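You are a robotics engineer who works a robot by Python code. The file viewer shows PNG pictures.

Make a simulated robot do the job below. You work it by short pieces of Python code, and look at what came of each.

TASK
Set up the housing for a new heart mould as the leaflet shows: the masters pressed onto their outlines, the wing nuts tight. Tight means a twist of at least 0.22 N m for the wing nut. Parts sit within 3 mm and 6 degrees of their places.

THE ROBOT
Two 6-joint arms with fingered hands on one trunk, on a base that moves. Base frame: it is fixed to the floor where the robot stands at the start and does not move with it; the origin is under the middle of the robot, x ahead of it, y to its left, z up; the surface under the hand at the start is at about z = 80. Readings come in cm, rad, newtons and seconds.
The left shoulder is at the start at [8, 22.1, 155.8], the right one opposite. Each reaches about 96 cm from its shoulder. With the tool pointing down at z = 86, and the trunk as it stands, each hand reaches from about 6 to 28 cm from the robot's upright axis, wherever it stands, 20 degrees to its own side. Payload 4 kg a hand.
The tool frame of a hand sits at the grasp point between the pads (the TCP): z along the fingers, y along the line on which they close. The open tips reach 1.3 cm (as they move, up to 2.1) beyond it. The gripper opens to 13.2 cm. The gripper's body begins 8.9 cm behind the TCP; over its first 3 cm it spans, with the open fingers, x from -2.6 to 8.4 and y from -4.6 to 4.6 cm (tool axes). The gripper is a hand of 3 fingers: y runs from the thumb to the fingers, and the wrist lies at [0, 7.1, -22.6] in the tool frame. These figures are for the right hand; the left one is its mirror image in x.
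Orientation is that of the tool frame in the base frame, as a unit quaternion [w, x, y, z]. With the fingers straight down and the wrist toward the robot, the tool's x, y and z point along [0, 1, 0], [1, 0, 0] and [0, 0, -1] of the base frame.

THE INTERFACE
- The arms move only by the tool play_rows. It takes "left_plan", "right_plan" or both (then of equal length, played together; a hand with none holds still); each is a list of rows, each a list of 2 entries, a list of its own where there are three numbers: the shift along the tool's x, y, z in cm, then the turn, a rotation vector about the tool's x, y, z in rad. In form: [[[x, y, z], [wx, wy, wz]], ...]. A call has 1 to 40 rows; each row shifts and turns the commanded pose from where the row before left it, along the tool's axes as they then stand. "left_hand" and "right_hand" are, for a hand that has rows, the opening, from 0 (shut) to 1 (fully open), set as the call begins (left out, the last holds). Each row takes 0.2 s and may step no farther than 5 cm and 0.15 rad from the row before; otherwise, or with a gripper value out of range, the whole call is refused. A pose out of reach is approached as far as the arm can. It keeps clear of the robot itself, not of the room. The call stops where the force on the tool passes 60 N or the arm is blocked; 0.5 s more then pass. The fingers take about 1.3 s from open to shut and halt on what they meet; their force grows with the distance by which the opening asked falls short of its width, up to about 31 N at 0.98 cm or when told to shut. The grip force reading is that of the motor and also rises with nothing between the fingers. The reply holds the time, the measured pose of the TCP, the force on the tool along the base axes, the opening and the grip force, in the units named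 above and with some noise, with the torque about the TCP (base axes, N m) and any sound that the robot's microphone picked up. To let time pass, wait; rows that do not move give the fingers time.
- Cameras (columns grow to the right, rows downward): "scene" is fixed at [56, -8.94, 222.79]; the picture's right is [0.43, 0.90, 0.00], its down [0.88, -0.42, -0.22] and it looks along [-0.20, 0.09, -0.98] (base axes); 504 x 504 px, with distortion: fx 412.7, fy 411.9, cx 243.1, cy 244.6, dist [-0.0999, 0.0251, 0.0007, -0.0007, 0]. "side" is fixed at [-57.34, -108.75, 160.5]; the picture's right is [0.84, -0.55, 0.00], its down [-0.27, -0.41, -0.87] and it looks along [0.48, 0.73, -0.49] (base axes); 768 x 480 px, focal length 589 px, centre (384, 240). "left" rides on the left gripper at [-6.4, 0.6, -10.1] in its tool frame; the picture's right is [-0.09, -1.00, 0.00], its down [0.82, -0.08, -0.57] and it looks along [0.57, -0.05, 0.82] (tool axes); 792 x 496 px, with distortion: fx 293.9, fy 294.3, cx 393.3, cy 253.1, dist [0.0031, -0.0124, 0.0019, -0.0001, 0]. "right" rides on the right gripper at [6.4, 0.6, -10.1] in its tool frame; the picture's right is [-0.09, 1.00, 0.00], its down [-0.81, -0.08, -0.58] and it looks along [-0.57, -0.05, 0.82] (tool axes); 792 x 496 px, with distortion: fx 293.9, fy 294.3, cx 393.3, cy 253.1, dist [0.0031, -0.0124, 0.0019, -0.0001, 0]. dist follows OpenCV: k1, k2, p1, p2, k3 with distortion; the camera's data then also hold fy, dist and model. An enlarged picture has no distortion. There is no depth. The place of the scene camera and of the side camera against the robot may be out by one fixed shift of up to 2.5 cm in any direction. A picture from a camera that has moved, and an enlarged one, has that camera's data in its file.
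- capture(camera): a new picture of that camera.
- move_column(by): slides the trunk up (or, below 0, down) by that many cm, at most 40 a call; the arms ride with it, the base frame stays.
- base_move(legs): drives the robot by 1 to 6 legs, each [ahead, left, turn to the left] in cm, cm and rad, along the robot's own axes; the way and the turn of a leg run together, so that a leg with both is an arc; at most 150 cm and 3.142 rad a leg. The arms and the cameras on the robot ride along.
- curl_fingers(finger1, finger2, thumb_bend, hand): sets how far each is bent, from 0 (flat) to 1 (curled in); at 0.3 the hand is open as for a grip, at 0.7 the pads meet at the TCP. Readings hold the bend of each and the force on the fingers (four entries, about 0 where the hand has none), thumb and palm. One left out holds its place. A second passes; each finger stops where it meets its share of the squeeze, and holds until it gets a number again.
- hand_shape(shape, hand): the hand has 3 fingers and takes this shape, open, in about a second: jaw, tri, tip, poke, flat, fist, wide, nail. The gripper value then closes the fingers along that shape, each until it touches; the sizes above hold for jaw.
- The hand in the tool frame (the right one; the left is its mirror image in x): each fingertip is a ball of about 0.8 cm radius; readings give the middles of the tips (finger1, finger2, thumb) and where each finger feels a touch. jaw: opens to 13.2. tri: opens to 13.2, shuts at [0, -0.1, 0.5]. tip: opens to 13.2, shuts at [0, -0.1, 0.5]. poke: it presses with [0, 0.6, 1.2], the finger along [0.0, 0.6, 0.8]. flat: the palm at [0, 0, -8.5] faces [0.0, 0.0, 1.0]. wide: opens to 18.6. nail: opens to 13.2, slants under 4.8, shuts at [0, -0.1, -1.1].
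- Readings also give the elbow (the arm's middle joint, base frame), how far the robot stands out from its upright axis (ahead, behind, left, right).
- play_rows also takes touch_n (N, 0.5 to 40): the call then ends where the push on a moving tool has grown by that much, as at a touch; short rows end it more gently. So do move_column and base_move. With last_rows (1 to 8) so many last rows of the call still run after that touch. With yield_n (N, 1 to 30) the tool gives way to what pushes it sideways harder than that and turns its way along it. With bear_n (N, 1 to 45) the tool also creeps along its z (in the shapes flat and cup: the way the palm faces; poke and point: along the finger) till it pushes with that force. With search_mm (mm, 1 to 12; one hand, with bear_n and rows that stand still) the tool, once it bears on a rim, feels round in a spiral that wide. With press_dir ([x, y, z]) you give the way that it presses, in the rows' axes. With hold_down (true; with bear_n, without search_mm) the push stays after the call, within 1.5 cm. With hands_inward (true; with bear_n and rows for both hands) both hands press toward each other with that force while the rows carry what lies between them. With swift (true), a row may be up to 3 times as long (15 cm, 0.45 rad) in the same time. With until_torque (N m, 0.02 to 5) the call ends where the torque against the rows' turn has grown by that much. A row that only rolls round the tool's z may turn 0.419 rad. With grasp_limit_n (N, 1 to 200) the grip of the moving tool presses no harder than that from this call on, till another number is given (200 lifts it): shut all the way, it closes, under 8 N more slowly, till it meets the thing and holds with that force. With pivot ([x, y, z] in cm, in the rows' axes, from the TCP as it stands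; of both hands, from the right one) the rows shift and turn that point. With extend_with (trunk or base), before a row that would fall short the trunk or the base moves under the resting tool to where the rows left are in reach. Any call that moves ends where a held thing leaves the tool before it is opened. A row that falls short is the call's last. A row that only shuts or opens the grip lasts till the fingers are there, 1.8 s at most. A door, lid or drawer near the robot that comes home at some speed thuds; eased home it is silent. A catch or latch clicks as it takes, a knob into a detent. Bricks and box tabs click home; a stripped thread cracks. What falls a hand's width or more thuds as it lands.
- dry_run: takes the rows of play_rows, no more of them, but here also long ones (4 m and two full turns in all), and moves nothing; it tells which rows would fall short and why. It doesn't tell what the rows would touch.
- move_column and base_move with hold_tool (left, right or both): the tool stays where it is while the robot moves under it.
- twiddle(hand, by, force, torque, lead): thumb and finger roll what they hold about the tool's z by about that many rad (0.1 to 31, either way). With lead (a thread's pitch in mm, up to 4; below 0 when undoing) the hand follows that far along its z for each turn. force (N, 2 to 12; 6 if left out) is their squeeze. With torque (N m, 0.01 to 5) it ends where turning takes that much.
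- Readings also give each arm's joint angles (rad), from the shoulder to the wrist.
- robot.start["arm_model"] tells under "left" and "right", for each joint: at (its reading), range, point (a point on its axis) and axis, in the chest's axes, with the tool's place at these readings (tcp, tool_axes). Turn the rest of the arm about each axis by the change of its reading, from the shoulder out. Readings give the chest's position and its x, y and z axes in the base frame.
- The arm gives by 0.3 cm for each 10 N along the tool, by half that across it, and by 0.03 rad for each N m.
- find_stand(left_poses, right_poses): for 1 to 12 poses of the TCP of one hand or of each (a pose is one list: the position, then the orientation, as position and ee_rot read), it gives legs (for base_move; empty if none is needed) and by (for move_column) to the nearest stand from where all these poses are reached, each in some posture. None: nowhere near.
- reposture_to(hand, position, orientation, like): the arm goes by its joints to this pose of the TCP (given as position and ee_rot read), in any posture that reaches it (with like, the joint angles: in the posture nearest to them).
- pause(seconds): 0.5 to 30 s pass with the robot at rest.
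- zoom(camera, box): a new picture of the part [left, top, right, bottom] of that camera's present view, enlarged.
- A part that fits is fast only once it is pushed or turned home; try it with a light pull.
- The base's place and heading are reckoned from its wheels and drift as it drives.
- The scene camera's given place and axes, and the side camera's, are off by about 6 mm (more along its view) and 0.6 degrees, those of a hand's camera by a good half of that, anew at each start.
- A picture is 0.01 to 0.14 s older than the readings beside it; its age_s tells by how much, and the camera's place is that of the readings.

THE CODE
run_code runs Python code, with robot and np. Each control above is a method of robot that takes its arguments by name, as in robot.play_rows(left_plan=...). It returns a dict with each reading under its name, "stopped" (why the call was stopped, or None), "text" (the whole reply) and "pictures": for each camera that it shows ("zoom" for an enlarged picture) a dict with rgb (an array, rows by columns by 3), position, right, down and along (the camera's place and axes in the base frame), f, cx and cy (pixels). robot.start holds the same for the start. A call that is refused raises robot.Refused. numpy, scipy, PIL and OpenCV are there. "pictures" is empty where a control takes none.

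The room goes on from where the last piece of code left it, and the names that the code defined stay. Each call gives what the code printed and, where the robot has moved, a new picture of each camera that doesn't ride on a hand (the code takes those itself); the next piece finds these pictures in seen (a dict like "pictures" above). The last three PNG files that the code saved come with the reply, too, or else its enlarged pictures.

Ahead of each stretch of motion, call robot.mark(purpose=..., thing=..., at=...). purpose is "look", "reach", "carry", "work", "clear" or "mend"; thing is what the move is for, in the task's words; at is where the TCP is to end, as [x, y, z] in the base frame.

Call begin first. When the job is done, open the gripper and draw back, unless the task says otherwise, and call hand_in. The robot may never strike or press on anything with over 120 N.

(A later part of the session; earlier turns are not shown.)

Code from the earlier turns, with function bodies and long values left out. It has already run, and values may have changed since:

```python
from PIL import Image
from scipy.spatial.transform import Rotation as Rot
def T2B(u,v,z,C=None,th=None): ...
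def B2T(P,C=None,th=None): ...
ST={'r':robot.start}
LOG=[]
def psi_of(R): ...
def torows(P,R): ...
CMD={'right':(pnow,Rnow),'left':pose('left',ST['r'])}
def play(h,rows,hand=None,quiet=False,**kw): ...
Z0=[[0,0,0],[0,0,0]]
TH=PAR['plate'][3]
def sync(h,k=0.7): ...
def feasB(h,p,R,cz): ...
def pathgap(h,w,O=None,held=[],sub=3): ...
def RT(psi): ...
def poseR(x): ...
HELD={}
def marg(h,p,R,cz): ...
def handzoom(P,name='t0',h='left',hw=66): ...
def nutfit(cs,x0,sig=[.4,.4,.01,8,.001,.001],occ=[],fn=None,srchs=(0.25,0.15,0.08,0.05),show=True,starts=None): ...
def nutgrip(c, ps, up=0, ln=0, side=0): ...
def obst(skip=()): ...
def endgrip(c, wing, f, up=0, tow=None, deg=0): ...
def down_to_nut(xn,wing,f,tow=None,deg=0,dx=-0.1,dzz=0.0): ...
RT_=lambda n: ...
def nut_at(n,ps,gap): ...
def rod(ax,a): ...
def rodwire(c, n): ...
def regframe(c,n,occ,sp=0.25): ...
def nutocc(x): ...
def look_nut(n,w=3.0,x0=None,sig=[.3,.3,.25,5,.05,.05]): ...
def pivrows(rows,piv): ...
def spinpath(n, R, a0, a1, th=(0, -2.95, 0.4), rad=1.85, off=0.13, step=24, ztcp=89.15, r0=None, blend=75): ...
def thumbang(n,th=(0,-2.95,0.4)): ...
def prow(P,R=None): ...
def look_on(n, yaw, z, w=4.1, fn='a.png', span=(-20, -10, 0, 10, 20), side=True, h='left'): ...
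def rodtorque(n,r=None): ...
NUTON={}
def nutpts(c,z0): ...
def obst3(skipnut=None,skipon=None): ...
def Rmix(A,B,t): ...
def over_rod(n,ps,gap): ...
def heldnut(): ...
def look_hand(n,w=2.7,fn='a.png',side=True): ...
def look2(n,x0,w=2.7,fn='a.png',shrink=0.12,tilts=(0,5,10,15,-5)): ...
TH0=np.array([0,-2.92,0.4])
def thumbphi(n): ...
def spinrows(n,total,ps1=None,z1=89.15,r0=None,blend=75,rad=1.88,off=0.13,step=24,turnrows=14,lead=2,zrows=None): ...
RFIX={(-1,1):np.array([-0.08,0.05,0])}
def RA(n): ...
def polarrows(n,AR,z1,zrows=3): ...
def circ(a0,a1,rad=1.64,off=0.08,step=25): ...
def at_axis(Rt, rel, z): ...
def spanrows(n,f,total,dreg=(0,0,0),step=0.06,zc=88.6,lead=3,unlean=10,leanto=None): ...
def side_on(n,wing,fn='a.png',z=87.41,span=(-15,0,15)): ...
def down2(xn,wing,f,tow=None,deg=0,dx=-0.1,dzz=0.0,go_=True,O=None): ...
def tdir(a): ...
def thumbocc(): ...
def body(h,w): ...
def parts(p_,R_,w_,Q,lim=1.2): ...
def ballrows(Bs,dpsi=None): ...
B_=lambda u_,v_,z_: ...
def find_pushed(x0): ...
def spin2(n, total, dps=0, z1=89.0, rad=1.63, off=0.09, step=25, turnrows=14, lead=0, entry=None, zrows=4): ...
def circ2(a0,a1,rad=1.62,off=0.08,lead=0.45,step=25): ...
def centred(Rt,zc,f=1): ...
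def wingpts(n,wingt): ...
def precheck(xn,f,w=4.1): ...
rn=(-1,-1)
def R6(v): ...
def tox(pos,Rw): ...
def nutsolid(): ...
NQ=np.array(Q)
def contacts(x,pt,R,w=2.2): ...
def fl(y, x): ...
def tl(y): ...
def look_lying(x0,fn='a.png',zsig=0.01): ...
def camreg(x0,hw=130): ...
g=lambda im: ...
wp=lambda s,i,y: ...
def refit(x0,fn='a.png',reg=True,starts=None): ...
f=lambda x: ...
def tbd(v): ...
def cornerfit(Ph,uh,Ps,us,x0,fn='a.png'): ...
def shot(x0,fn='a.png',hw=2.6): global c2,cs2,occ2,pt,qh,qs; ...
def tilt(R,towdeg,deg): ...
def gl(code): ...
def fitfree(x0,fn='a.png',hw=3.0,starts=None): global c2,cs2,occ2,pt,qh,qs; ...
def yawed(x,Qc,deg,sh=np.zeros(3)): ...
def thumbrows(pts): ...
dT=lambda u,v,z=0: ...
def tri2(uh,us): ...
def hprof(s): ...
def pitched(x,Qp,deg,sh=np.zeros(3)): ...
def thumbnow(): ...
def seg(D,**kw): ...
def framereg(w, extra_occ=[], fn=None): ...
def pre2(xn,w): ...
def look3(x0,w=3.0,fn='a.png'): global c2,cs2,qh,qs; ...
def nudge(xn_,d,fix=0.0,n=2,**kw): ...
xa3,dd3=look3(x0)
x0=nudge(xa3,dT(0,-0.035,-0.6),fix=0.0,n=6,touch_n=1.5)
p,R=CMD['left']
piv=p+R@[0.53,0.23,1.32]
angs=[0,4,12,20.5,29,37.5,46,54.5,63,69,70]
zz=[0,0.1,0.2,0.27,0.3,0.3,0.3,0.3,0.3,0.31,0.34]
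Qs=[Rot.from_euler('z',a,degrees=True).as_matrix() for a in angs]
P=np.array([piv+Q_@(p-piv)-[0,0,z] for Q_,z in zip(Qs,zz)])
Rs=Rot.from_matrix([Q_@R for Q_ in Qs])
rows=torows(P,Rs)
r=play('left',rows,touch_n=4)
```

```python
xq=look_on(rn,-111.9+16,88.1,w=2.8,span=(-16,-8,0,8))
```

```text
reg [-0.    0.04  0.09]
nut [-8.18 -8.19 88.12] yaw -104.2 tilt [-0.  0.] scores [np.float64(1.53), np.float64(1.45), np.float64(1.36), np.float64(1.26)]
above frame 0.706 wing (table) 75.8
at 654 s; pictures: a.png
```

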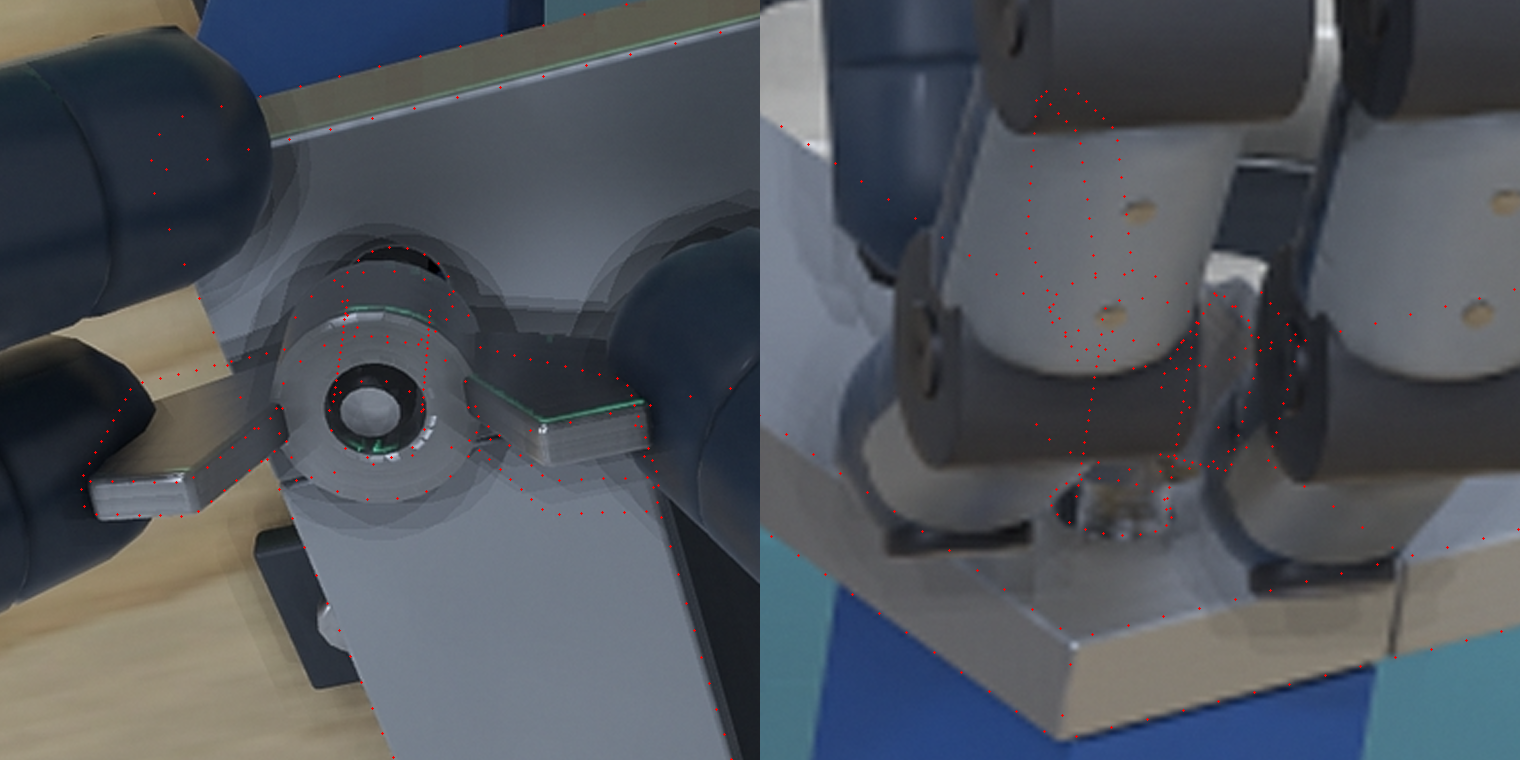

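```python
p,R=CMD['left']; piv=p+R@[0.53,0.23,1.32]; sft=np.array([0.04,-0.045,0])
angs=[0,0,-1,-2,-3.5,-5,-6.5]; zz=[0,0.08,0.16,0.24,0.31,0.38,0.44]
Qs=[Rot.from_euler('z',a,degrees=True).as_matrix() for a in angs]; P=np.array([piv+Q_@(p-piv)-[0,0,z]+sft*(z>0) for Q_,z in zip(Qs,zz)]); Rs=Rot.from_matrix([Q_@R for Q_ in Qs]); rows=torows(P,Rs)
r=play('left',rows,touch_n=3); print(r['left_finger forces'],r['left_fingertips'],r.get('left_touch'))
xq=look_on(rn,-104,87.85,w=2.8,span=(-8,-4,0,4,8),side=False)
```

```text
t=655.4 left p=[ 47.86 -20.97  88.88] psi=-126.8 zax=[ 0.006 -0.059] F=[-0.2, -0.4, 4.7] T=[0.06, -0.03, 0.09] w=2.23 g=3.3 cz=158.41
[0.0, 1.2, 0.1, 0.0, 0.3, 0.0] [[-1.17, 1.59, 0.49], [1.15, 1.95, 0.49], [0.03, -2.0, 0.37]] [None, [1.09, 1.72, 0.43], [0.1, -1.52, 0.28]]
reg [ 0.   -0.04  0.16]
nut [-8.22 -8.2  87.99] yaw -103.6 tilt [0. 0.] scores [np.float64(1.73), np.float64(1.72), np.float64(1.71), np.float64(1.71)]
above frame 0.58 wing (table) 76.4
at 655 s; pictures: scene, side, a.png
```

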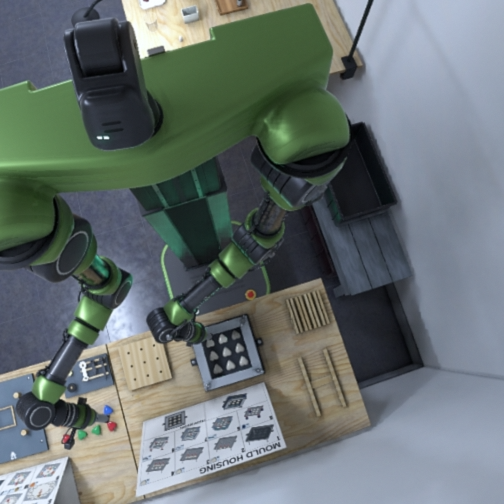

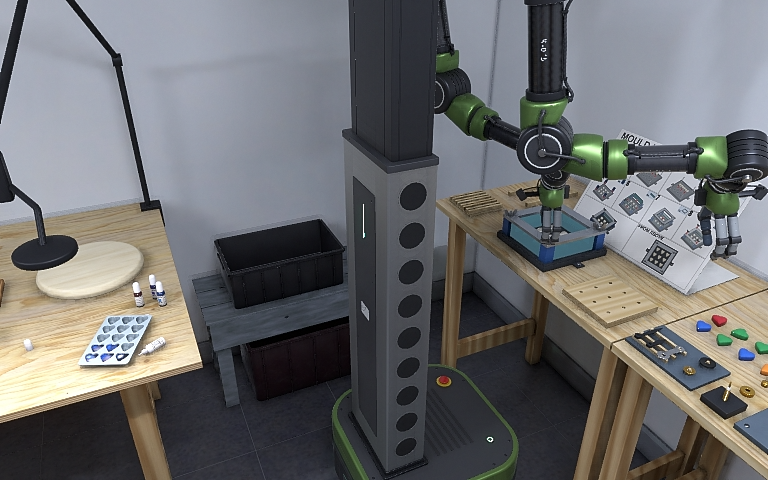

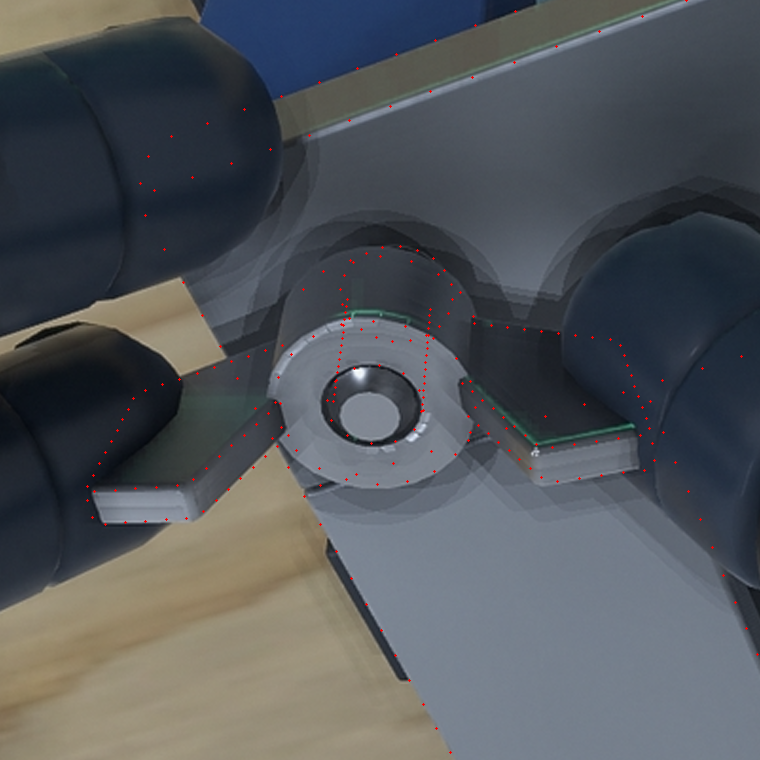

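```python
p,R=CMD['left']; R1=RT(-120); print(psi_of(R)-TH)
def thumbat(a,rr,R_,z):
    q=RA(rn)+R_@(np.array([rr*np.cos(np.radians(a)),rr*np.sin(np.radians(a)),0])-TH0*[1,1,0]); q[2]=z; return q
aw=(-120+90)-79   # wing beside the thumb, as a tool angle
P=np.array([p,p+[0,0,0.12],p+[0,0,0.2],thumbat(aw+9,3.25,R1,89.1),thumbat(aw+22,3.3,R1,89.1),thumbat(aw+33,3.15,R1,89.08)]); Rs=Rot.from_matrix([R,R,R,Rmix(R,R1,0.5),R1,R1]); rows=torows(P,Rs); print(np.diff(P,axis=0).round(2))
robot.mark(purpose='work',thing='spin the last wing nut down',at=P[-1].round(1).tolist())
r=play('left',rows,hand=4.1/13.2); HELD.pop('left',None); print(r['left_finger forces'],r['left_fingertips']); sync('left'); print(thumbphi(rn))
xq=look_on(rn,-102,87.88,w=4.1,span=(-12,-6,0,6,12))
```

```text
-117.84834680138088
[[ 0.    0.    0.12]
 [ 0.    0.    0.08]
 [ 0.09  0.12 -0.01]
 [ 0.63 -0.39  0.  ]
 [ 0.31 -0.56 -0.02]]
t=657.0 left p=[ 48.86 -21.67  89.03] psi=-129.0 zax=[-0.002  0.001] F=[-0.1, 0.2, 0.0] T=[-0.04, -0.01, 0.0] w=4.08 g=0.1 cz=158.41
[0.0, 0.1, 0.0, 0.0, 0.0, 0.0] [[-1.15, 2.72, 0.48], [1.19, 2.86, 0.52], [0.07, -2.85, 0.5]]
(np.float64(46.92888862572151), np.float64(3.0896033604164366))
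reg [0.03 0.09 0.14]
nut [-8.2  -8.19 87.89] yaw -109.7 tilt [0. 0.] scores [np.float64(1.91), np.float64(1.88), np.float64(1.79), np.float64(1.35)]
above frame 0.48 wing (table) 70.3
at 657 s; pictures: scene, side, a.png
```

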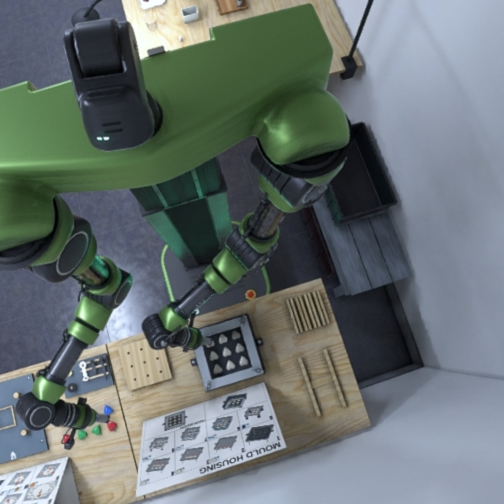

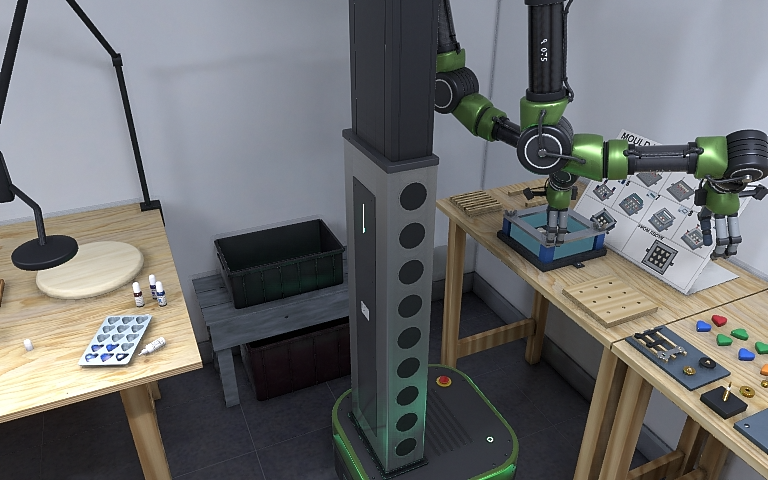

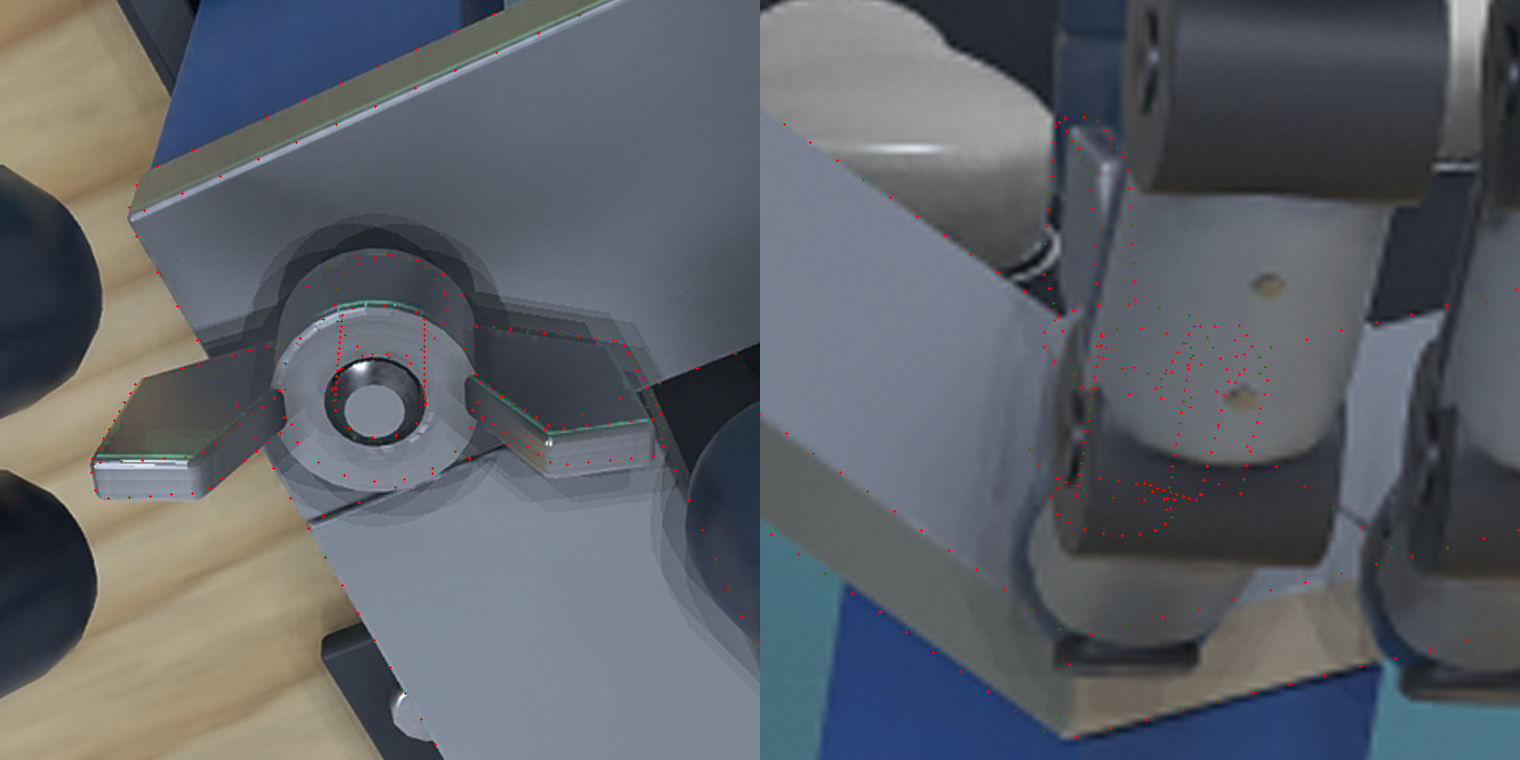

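```python
AR=[(-60,2.75),(-42,2.3),(-20,1.9),(5,1.7)]+circ2(5,780); print(len(AR))
rows,pe=polarrows(rn,AR,89.06); print(robot.dry_run(left_plan=rows)['text'][:80])
robot.mark(purpose='work',thing='spin the last wing nut down',at=pe.round(1).tolist())
r=play('left',rows,touch_n=8); print(r['left_finger forces'],r['left_fingertips'],r.get('left_touch'),rodtorque(rn)); phi,RR=thumbphi(rn); print(phi,RR)
xq=look_on(rn,phi-35,87.7,w=4.1,span=(-20,-10,0,10,20))
```

```text
35
every row is in reach
left fingertips at the last pose, as now bent (base frame)
t=667.4 left p=[ 46.17 -25.2   89.21] psi=-129.4 zax=[ 0.002 -0.001] F=[2.6, -0.8, -0.8] T=[0.0, -0.01, -0.07] w=4.05 g=0.0 cz=158.41
[0.0, 0.0, 0.1, 0.1, 2.2, 0.1] [[-1.15, 2.72, 0.48], [1.19, 2.86, 0.52], [0.07, -2.79, 0.34]] [None, None, [-0.72, -2.84, 0.23]] 0.04723948588983712
-90.21860573493483 1.6941333585282452
reg [-0.03 -0.06 -0.02]
nut [-8.19 -8.24 87.7 ] yaw -116.5 tilt [-0.  0.] scores [np.float64(1.55), np.float64(1.38), np.float64(1.35), np.float64(1.33)]
above frame 0.286 wing (table) 63.5
at 667 s; pictures: scene, side, a.png
```

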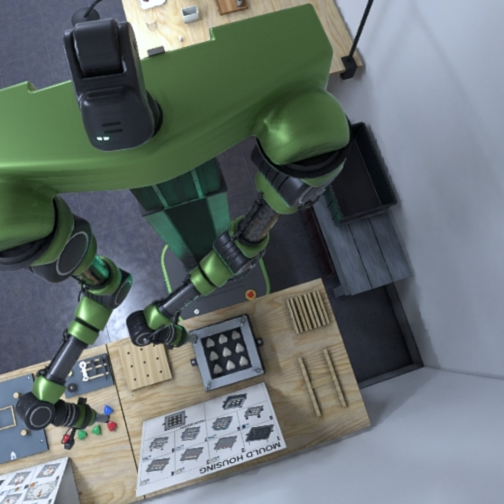

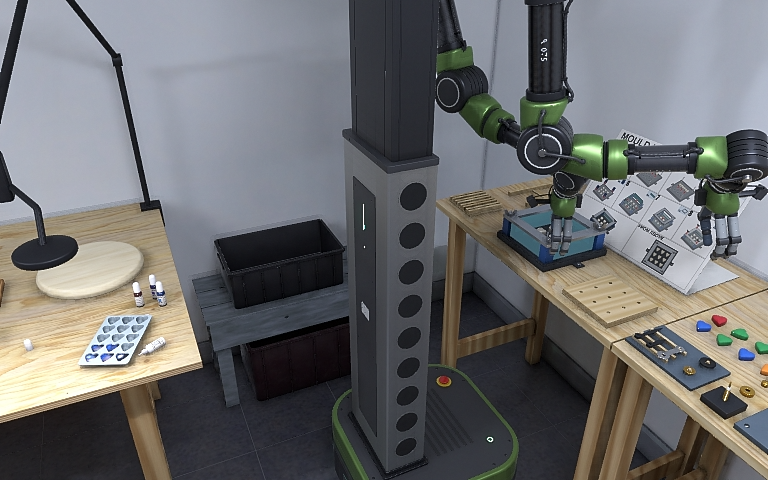

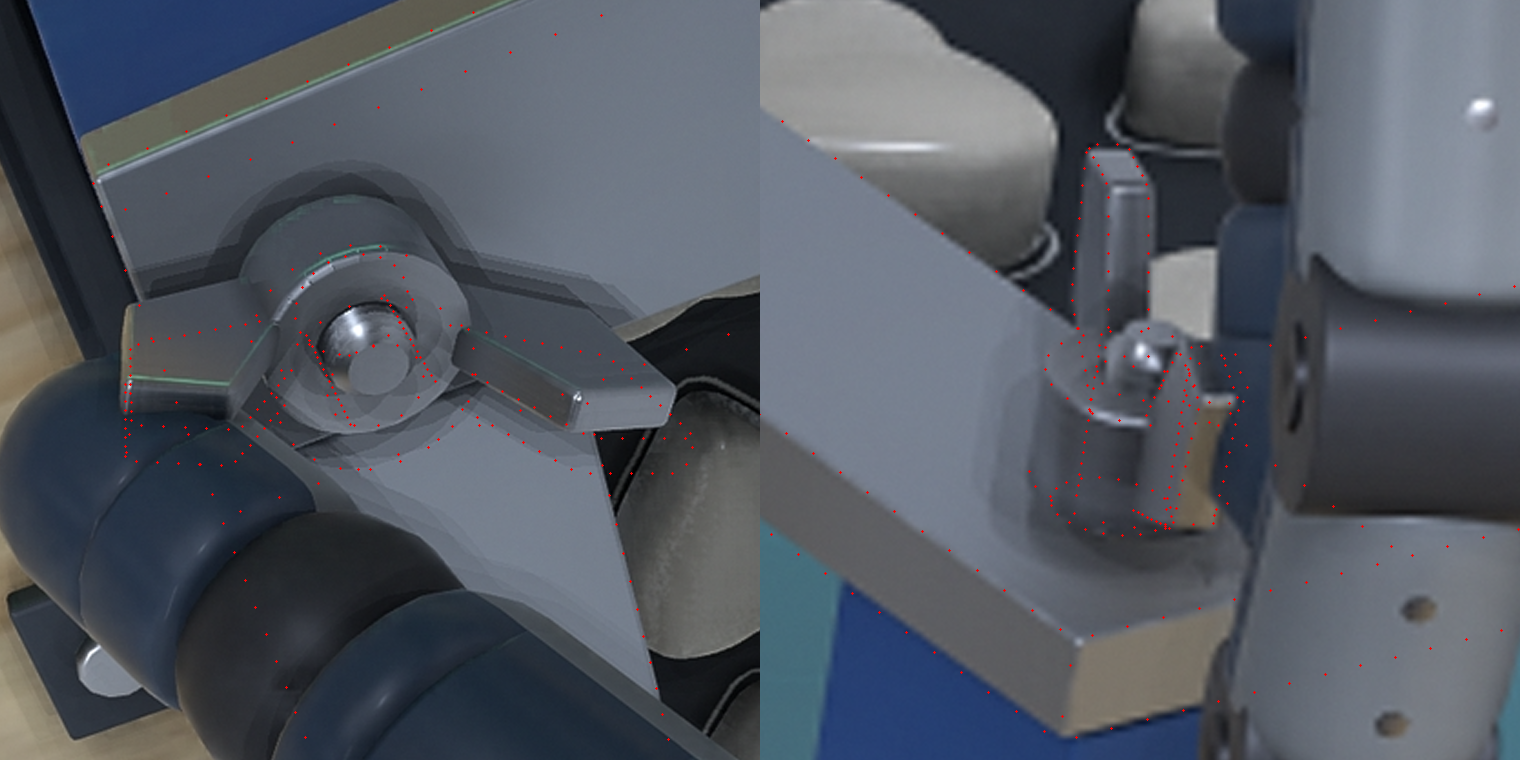

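```python
AR=circ2(780,1770); print(len(AR))
rows,pe=polarrows(rn,AR,89.04); print(robot.dry_run(left_plan=rows)['text'][:40])
r=play('left',rows,touch_n=5.5); print(r['left_finger forces'],r['left_fingertips'],r.get('left_touch'),rodtorque(rn)); phi,RR=thumbphi(rn); print(phi,RR)
xq=side_on(rn,phi-28,z=87.47,span=(-20,-10,0,10,20),fn='b.png')
ch=handzoom(RT_(rn)+[0,0,-0.5],hw=110); Image.fromarray(g(ch['rgb'])).save('a.png')
```

```text
40
every row is in reach
left fingertips at
t=676.2 left p=[ 45.72 -25.05  89.14] psi=-129.5 zax=[ 0.004 -0.006] F=[1.9, 0.3, 0.6] T=[-0.02, 0.0, 0.0] w=3.92 g=0.0 cz=158.31
    ["stopped in row 32 (left hand): the force on the tool changed by as much as was asked; the commanded pose now lies on the row's line, as far along as the tool got"]
[0.0, 0.1, 0.0, 0.0, 0.2, 0.0] [[-1.15, 2.72, 0.48], [1.19, 2.86, 0.52], [0.07, -2.74, 0.36]] None 0.0635978837236938
-102.10278456019279 1.5841769746218728
nut [-8.19 -8.2  87.5 ] yaw -142.1 tilt [-0. -0.] scores [np.float64(1.49), np.float64(1.41), np.float64(1.36), np.float64(1.2)]
at 676 s; pictures: scene, side, b.png, a.png
```

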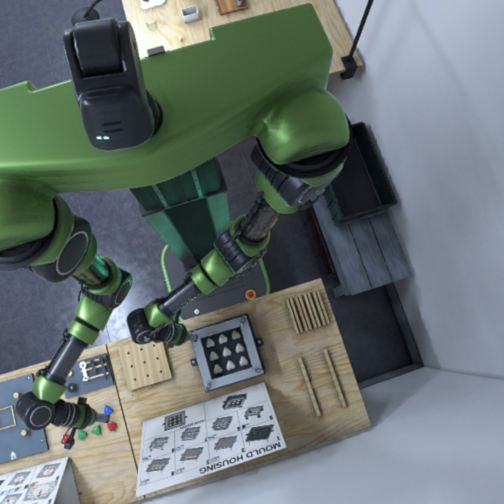

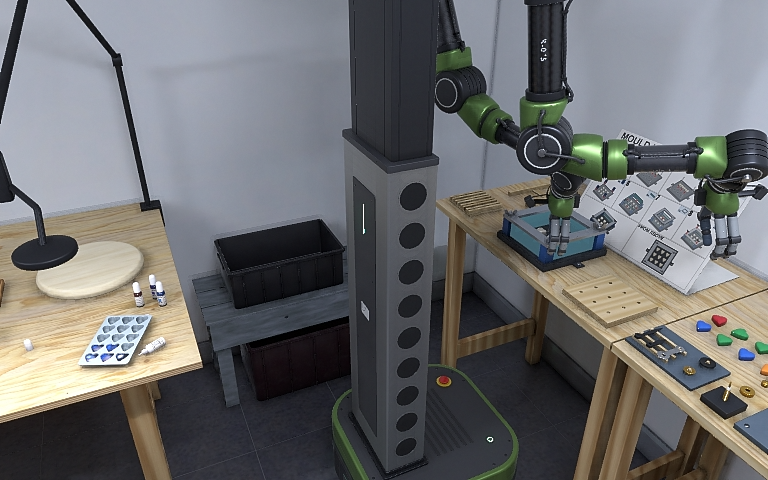

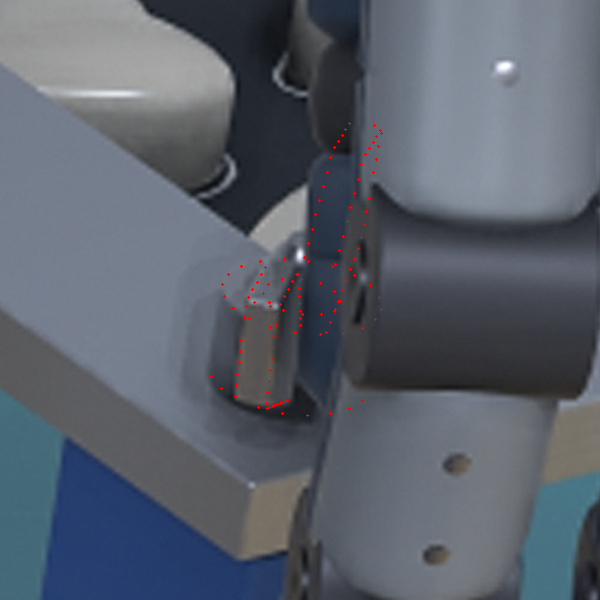

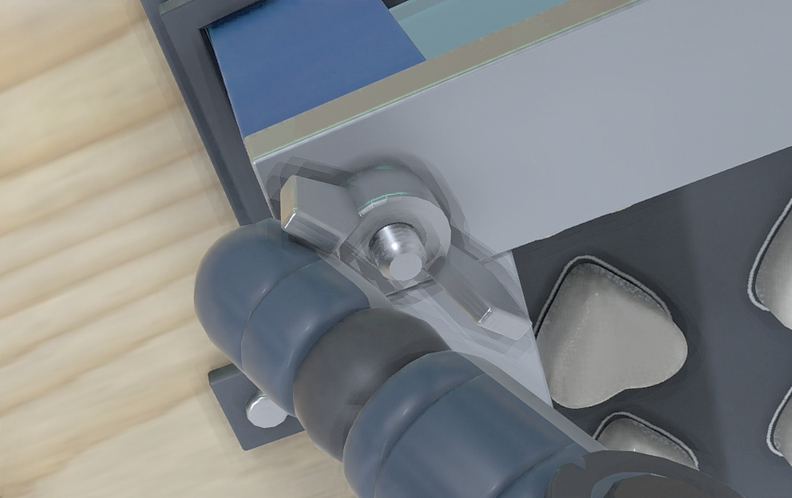

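```python
ax=RA(rn)*[1,1,0]; p,R=CMD['left']; R1=RT(-122); pc=centred(R1,88.58); print(B2T(p),B2T(pc))
back=R@np.array([0.3,0.1,0])
K_=[(0,0,0),(0,0.6,0.25),(0,1,0.95),(0.06,1,1.6),(0.25,0.8,1.9),(0.5,0.5,1.95),(0.75,0.25,1.9),(0.94,0.05,1.6),(1,0,1.0),(1,0,0.4),(1,0,0.0)]
P=np.array([p+(pc-p)*t+back*b+[0,0,h] for t,b,h in K_]); Rs=Rot.from_matrix([Rmix(R,R1,t) for t,b,h in K_]); rows=torows(P,Rs)
xw=np.r_[RA(rn)[:2],87.35,-142+TH,0,0]; Ww=NQ@poseR(xw).T+xw[:3]; Ww=np.vstack([Ww,[RA(rn)-[0,0,z] for z in (0.2,0.5)]]); ST['path_left']=(P,Rs,None)
print([min(parts(a,b,4.1,Ww,lim=9).values()) for a,b in zip(P,Rs.as_matrix())]); print(robot.dry_run(left_plan=rows)['text'][:40])
robot.mark(purpose='reach',thing='last wing nut, to tighten it',at=pc.round(1).tolist())
r=play('left',rows,touch_n=4); print(r['left_finger forces']); sync('left')
xq=look_on(rn,-142,87.47,w=4.1,span=(-12,-6,0,6,12))
for e in (-200,-215,-225,-232,-240,-250): print(e,feasB('left',centred(RT(e),88.58),RT(e),158.3))
```

```text
[ -9.921 -12.144  89.112] [-8.619 -7.795 89.03 ]
[0.01, 0.24, 0.59, 0.9, 1.09, 0.93, 0.92, 1.04, 0.83, 0.73, 0.75]
every row is in reach
left fingertips at
t=679.9 left p=[ 47.91 -20.96  89.09] psi=-130.5 zax=[ 0.    -0.004] F=[0.2, 0.0, 0.7] T=[0.02, -0.01, 0.06] w=4.09 g=0.0 cz=158.3
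[0.1, 0.1, 0.1, 0.1, 0.1, 0.0]
reg [ 0.12 -0.    0.13]
nut [-8.18 -8.21 87.54] yaw -143.0 tilt [0. 0.] scores [np.float64(1.88), np.float64(1.77), np.float64(1.76), np.float64(1.6)]
above frame 0.126 wing (table) 37.0
-200 rel-136:0.73/j0/e1.53
-215 rel-154:0.51/j5/e1.55
-225 rel-166:0.23/j5/e1.56
-232 rel-174:0.01/j5/e1.56
-240 rel176:-0.03/j5/e1.56
-250 rel164:0.27/j5/e1.55
at 680 s; pictures: scene, side, a.png
```

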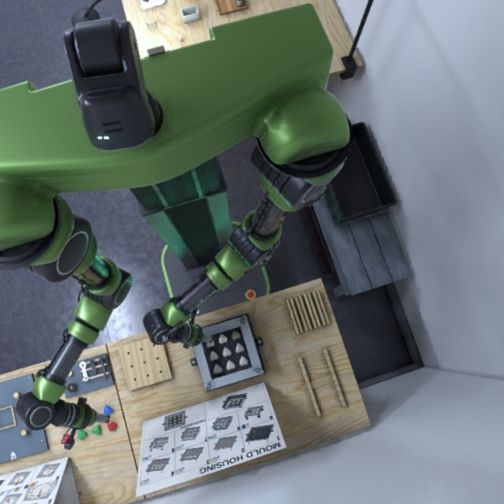

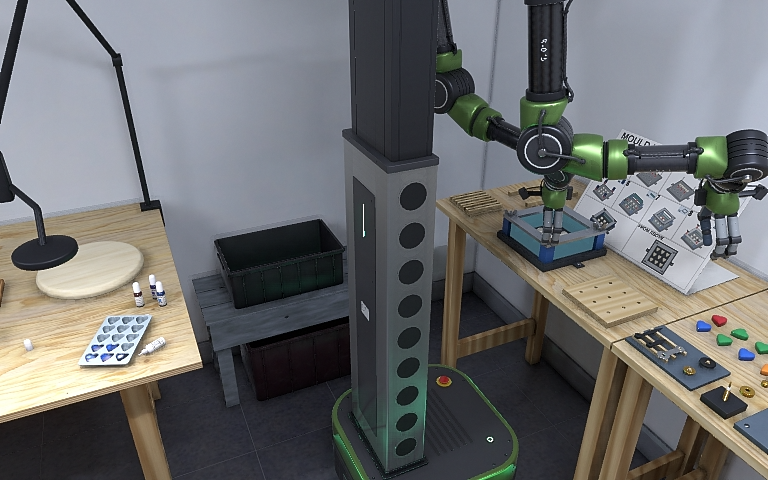

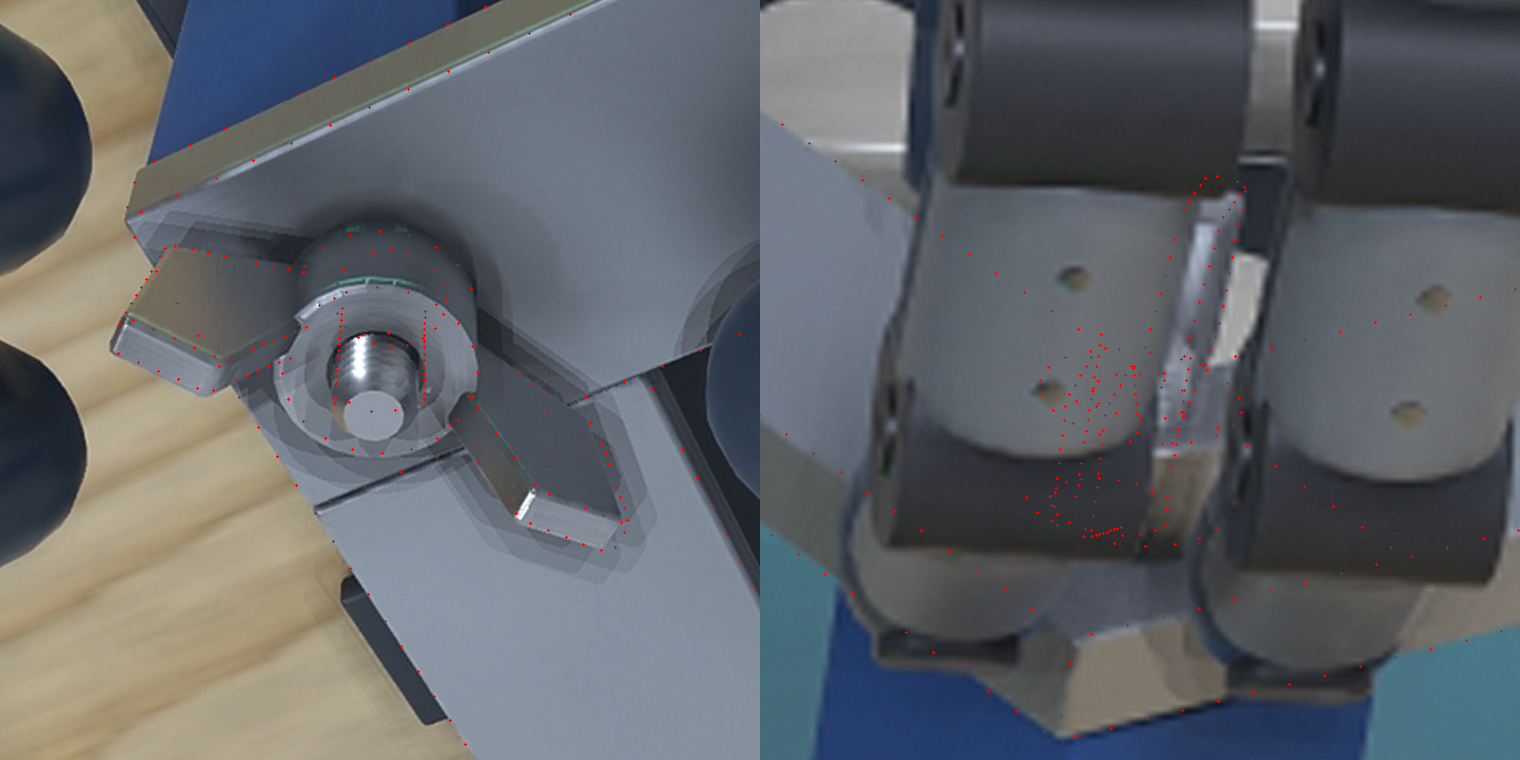

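```python
rows,pe=spanrows(rn,1,103,dreg=(0.08,0,0),zc=88.57); print(len(rows),robot.dry_run(left_plan=rows)['text'][:120])
robot.mark(purpose='work',thing='tighten the last wing nut',at=pe.round(1).tolist())
r=play('left',rows,hand=1.6/13.2,grasp_limit_n=200,until_torque=0.29); print(r['left_finger forces'],r['left_fingertips'],r.get('left_touch'),'torque',rodtorque(rn)); print(r['text'][-400:])
xq=side_on(rn,psi_of(CMD['left'][1])-TH-7,z=87.47,span=(-20,-10,0,10,20),fn='b.png')
ch=handzoom(RT_(rn)+[0,0,-0.5],hw=110); Image.fromarray(g(ch['rgb'])).save('a.png')
```

```text
33 every row is in reach
left fingertips at the last pose, as now bent (base frame): [[48.0, -18.0, 88.6], [46.0, -19.3, 88
t=682.0 left p=[ 47.87 -20.85  89.23] psi=-132.3 zax=[ 0.001 -0.003] F=[0.5, -0.3, -0.6] T=[-0.02, -0.04, -0.02] w=1.62 g=0.1 cz=158.3
    ['stopped in row 6 (left hand): the held thing left the tool; the commanded pose is now the measured one']
[0.0, 0.0, 0.0, 0.0, 0.0, 0.0] [[-1.18, 1.66, 0.53], [1.21, 1.59, 0.51], [-0.02, -1.98, 0.51]] None torque -0.021350333032313415
llow a turn about the tool's z of: [1.92, -0.698]
trunk travel left (down, up): [-83.6, 0.4]
robot x, y, heading: [22.08, -6.75, -0.141]
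stands out: [48.0, 29.0, 31.2, 55.1]
chest position: [22.21, -7.0, 158.3]
chest axes: [[0.99, -0.1412, -0.0014], [0.1412, 0.99, 0.0012], [0.0012, -0.0014, 1.0]]
stopped in row 6 (left hand): the held thing left the tool; the commanded pose is now the measured one
nut [-8.21 -8.18 87.45] yaw -138.9 tilt [-0. -0.] scores [np.float64(1.71), np.float64(1.59), np.float64(1.45), np.float64(1.37)]
at 682 s; pictures: scene, side, b.png, a.png
```

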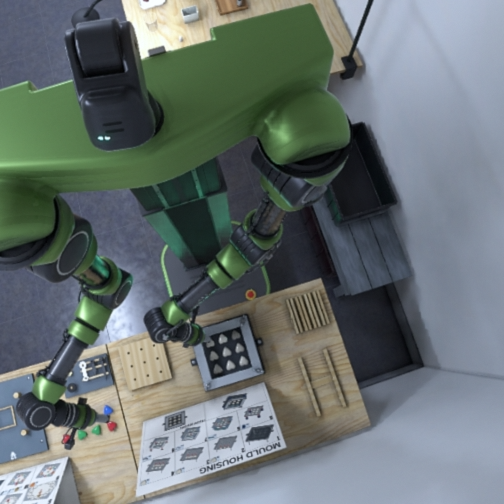

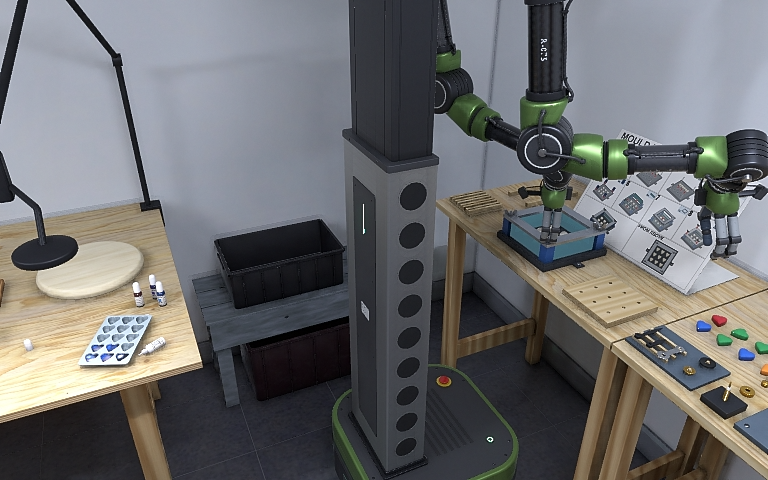

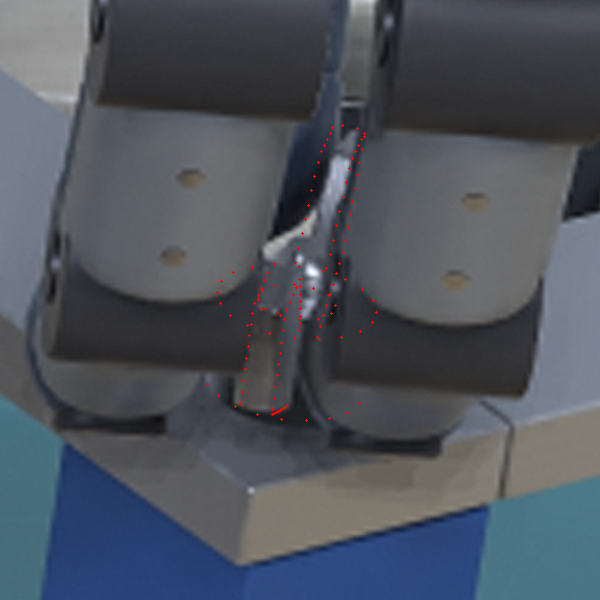

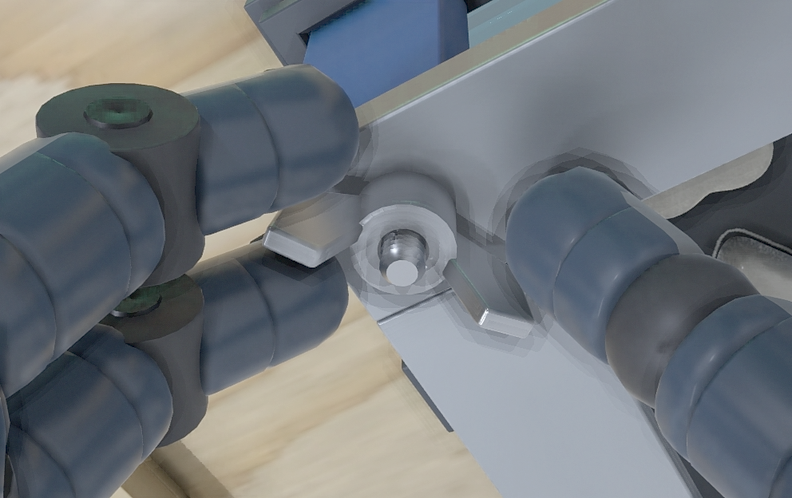

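```python
ps0=psi_of(CMD['left'][1])-TH; print(ps0)
rows,pe=spanrows(rn,1,228+ps0,dreg=(0.08,0,0),zc=88.55,lead=1); print(len(rows),robot.dry_run(left_plan=rows)['text'][:60])
r=play('left',rows,until_torque=0.29); print(r['left_finger forces'],r['left_fingertips'],r.get('left_touch'),'torque',rodtorque(rn))
xq=side_on(rn,psi_of(CMD['left'][1])-TH-7,z=87.47,span=(-20,-10,0,10,20),fn='b.png')
ch=handzoom(RT_(rn)+[0,0,-0.5],hw=110); Image.fromarray(g(ch['rgb'])).save('a.png')
```

```text
-123.5711072687187
31 every row is in reach
left fingertips at the last pose, as n
t=689.5 left p=[ 48.52 -20.8   88.9 ] psi=141.4 zax=[-0.    -0.004] F=[0.0, 1.2, 1.5] T=[0.03, 0.01, 0.22] w=1.48 g=0.0 cz=158.38
    ['stopped in row 27 (left hand): the torque grew by the amount asked; the commanded pose is now the measured one']
[0.1, 5.4, 0.0, 0.0, 6.8, 0.0] [[-1.18, 1.66, 0.53], [1.21, 1.59, 0.51], [-0.03, -1.72, 0.38]] [None, [0.6, 1.59, 0.51], [0.72, -1.71, 0.3]] torque 0.2239492910387374
nut [-8.21 -8.18 87.47] yaw 142.5 tilt [-0.  0.] scores [np.float64(1.73), np.float64(1.7), np.float64(1.67), np.float64(1.66)]
at 689 s; pictures: scene, side, b.png, a.png
```

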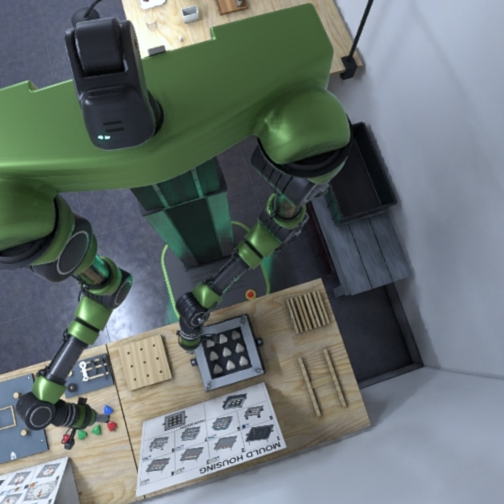

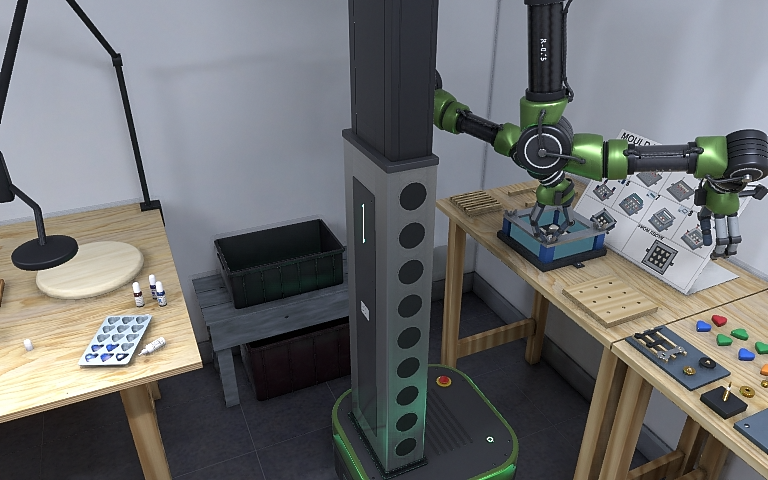

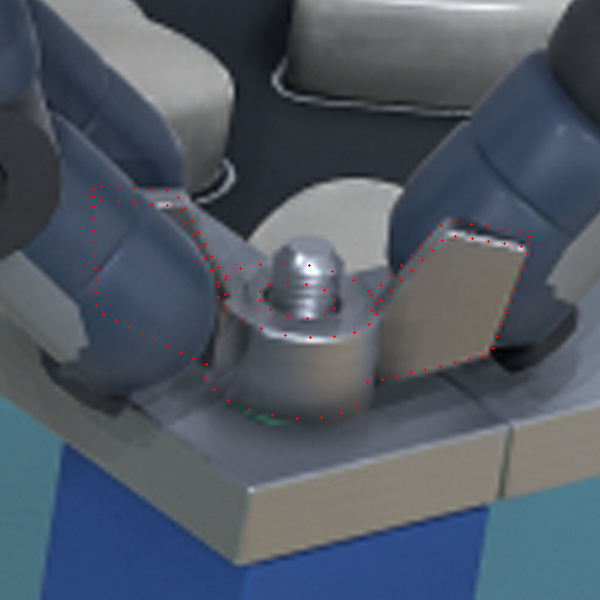

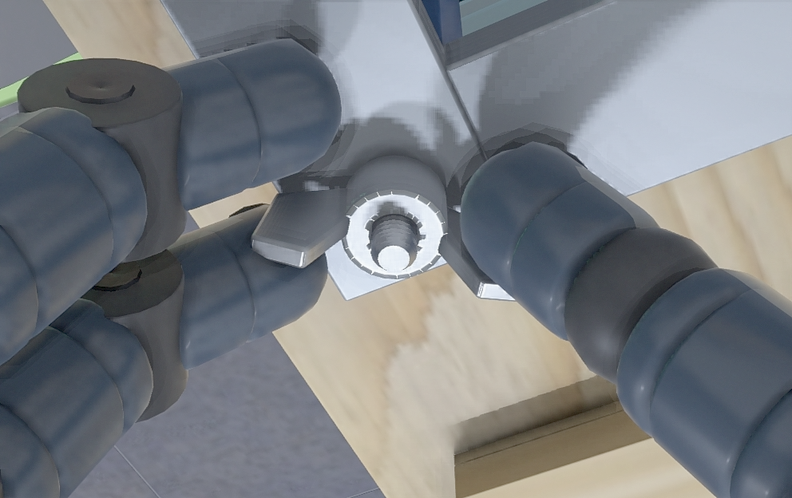

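```python
p,R=CMD['left']; c_=p+R@np.array([0.6,-0.03,0.45]); angs=[0,-0.05,-0.1,-0.15]
Qs=[Rot.from_euler('z',a).as_matrix() for a in angs]; P=np.array([c_+Q_@(p-c_)+[0,0,0.06*(a!=0)] for Q_,a in zip(Qs,angs)]); rows=torows(P,Rot.from_matrix([Q_@R for Q_ in Qs]))+[Z0]*3
r=play('left',rows); print(r['left_finger forces'],r.get('left_touch'),'torque',rodtorque(rn),r.get('left_mean force'))
xq=side_on(rn,138,z=87.47,span=(-10,0,10),fn='b.png')
```

```text
t=690.8 left p=[ 48.66 -20.95  89.18] psi=133.4 zax=[ 0.001 -0.002] F=[-1.5, 0.7, -1.1] T=[0.0, 0.01, 0.33] w=1.44 g=0.1 cz=158.38
[0.1, 9.6, 0.0, 0.0, 9.0, 0.0] [None, [0.62, 1.69, 0.49], [0.62, -1.68, 0.27]] torque 0.3387227839238174 [-1.93, 1.26, -1.44]
nut [-8.21 -8.18 87.49] yaw 130.3 tilt [-0.  0.] scores [np.float64(1.75), np.float64(1.73), np.float64(1.69)]
at 691 s; pictures: scene, side, b.png
```

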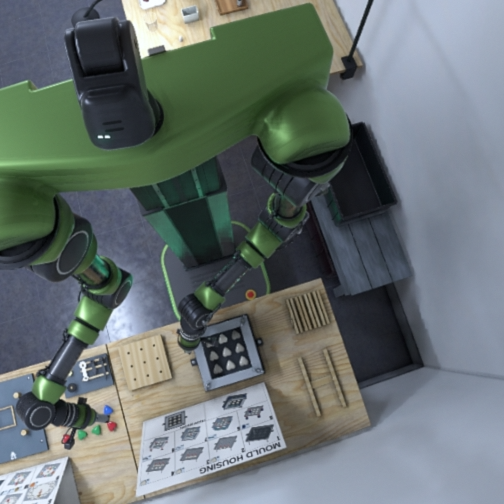

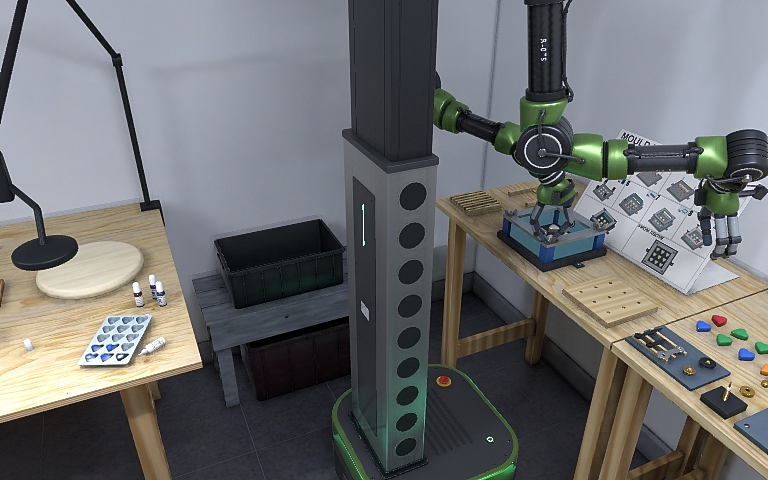

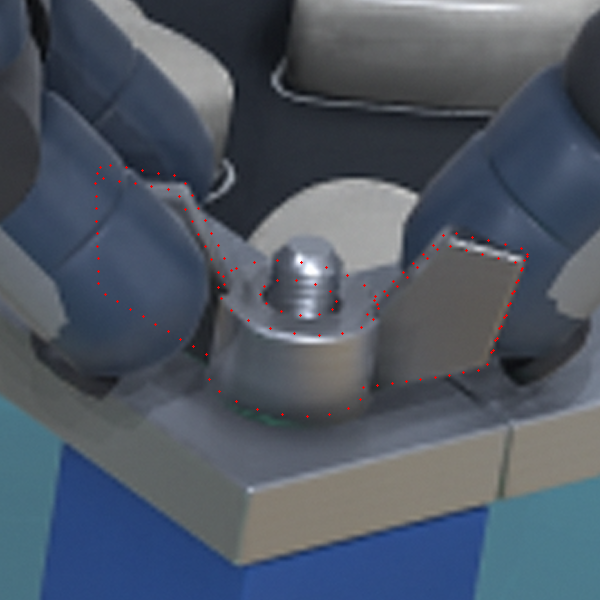

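```python
NUTON.append(rn) if isinstance(NUTON,list) else NUTON.update({rn:130})
p,R=CMD['left']; c_=p+R@np.array([0.6,-0.03,0.45])
K_=[(0,0),(0.1,0.0),(0.18,0.1),(0.22,0.7),(0.26,1.8),(0.32,3.2)]
Qs=[Rot.from_euler('z',a).as_matrix() for a,h in K_]; P=[c_+Q_@(p-c_)+[0,0,h] for Q_,(a,h) in zip(Qs,K_)]; Rl=[Q_@R for Q_ in Qs]
pE=T2B(-7,13,101.5); RE=RT(-180); pa,Ra=P[-1],Rl[-1]
for t,hz in ((0.03,0.22),(0.12,0.45),(0.27,0.65),(0.45,0.8),(0.63,0.9),(0.8,0.96),(0.93,0.99),(0.985,1),(1,1)):
    P.append(pa+(pE-pa)*[t,t,hz]); Rl.append(Rmix(Ra,RE,t))
P=np.array(P); Rs=Rot.from_matrix(Rl); rows=torows(P,Rs); print([round(float(np.linalg.norm(s)),1) for s,w in rows]); print(robot.dry_run(left_plan=rows)['text'][:200])
print([round(marg('left',a,b,158.35),2) for a,b in zip(P,Rl)]); ST['path_left']=(P[5:],Rs[5:],None); print(pathgap('left',6,obst3()))
```

```text
[0.1, 0.1, 0.6, 1.1, 1.4, 2.1, 2.8, 3.6, 3.9, 3.8, 3.5, 2.7, 1.1, 0.3]
every row is in reach
left fingertips at the last pose, as now bent (base frame): [[51.2, 0.7, 101.1], [50.8, -1.7, 101.1], [54.2, -1.0, 101.2]]
[0.43, 0.58, 0.69, 0.73, 0.74, 0.73, 0.74, 0.74, 0.63, 0.54, 0.46, 0.4, 0.37, 0.36, 0.35]
{'rods': (3.59, 0.0), 'frame': (3.63, 0.0), 'on': (2.46, 0.0)}
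at 691 s; pictures: scene, side
```

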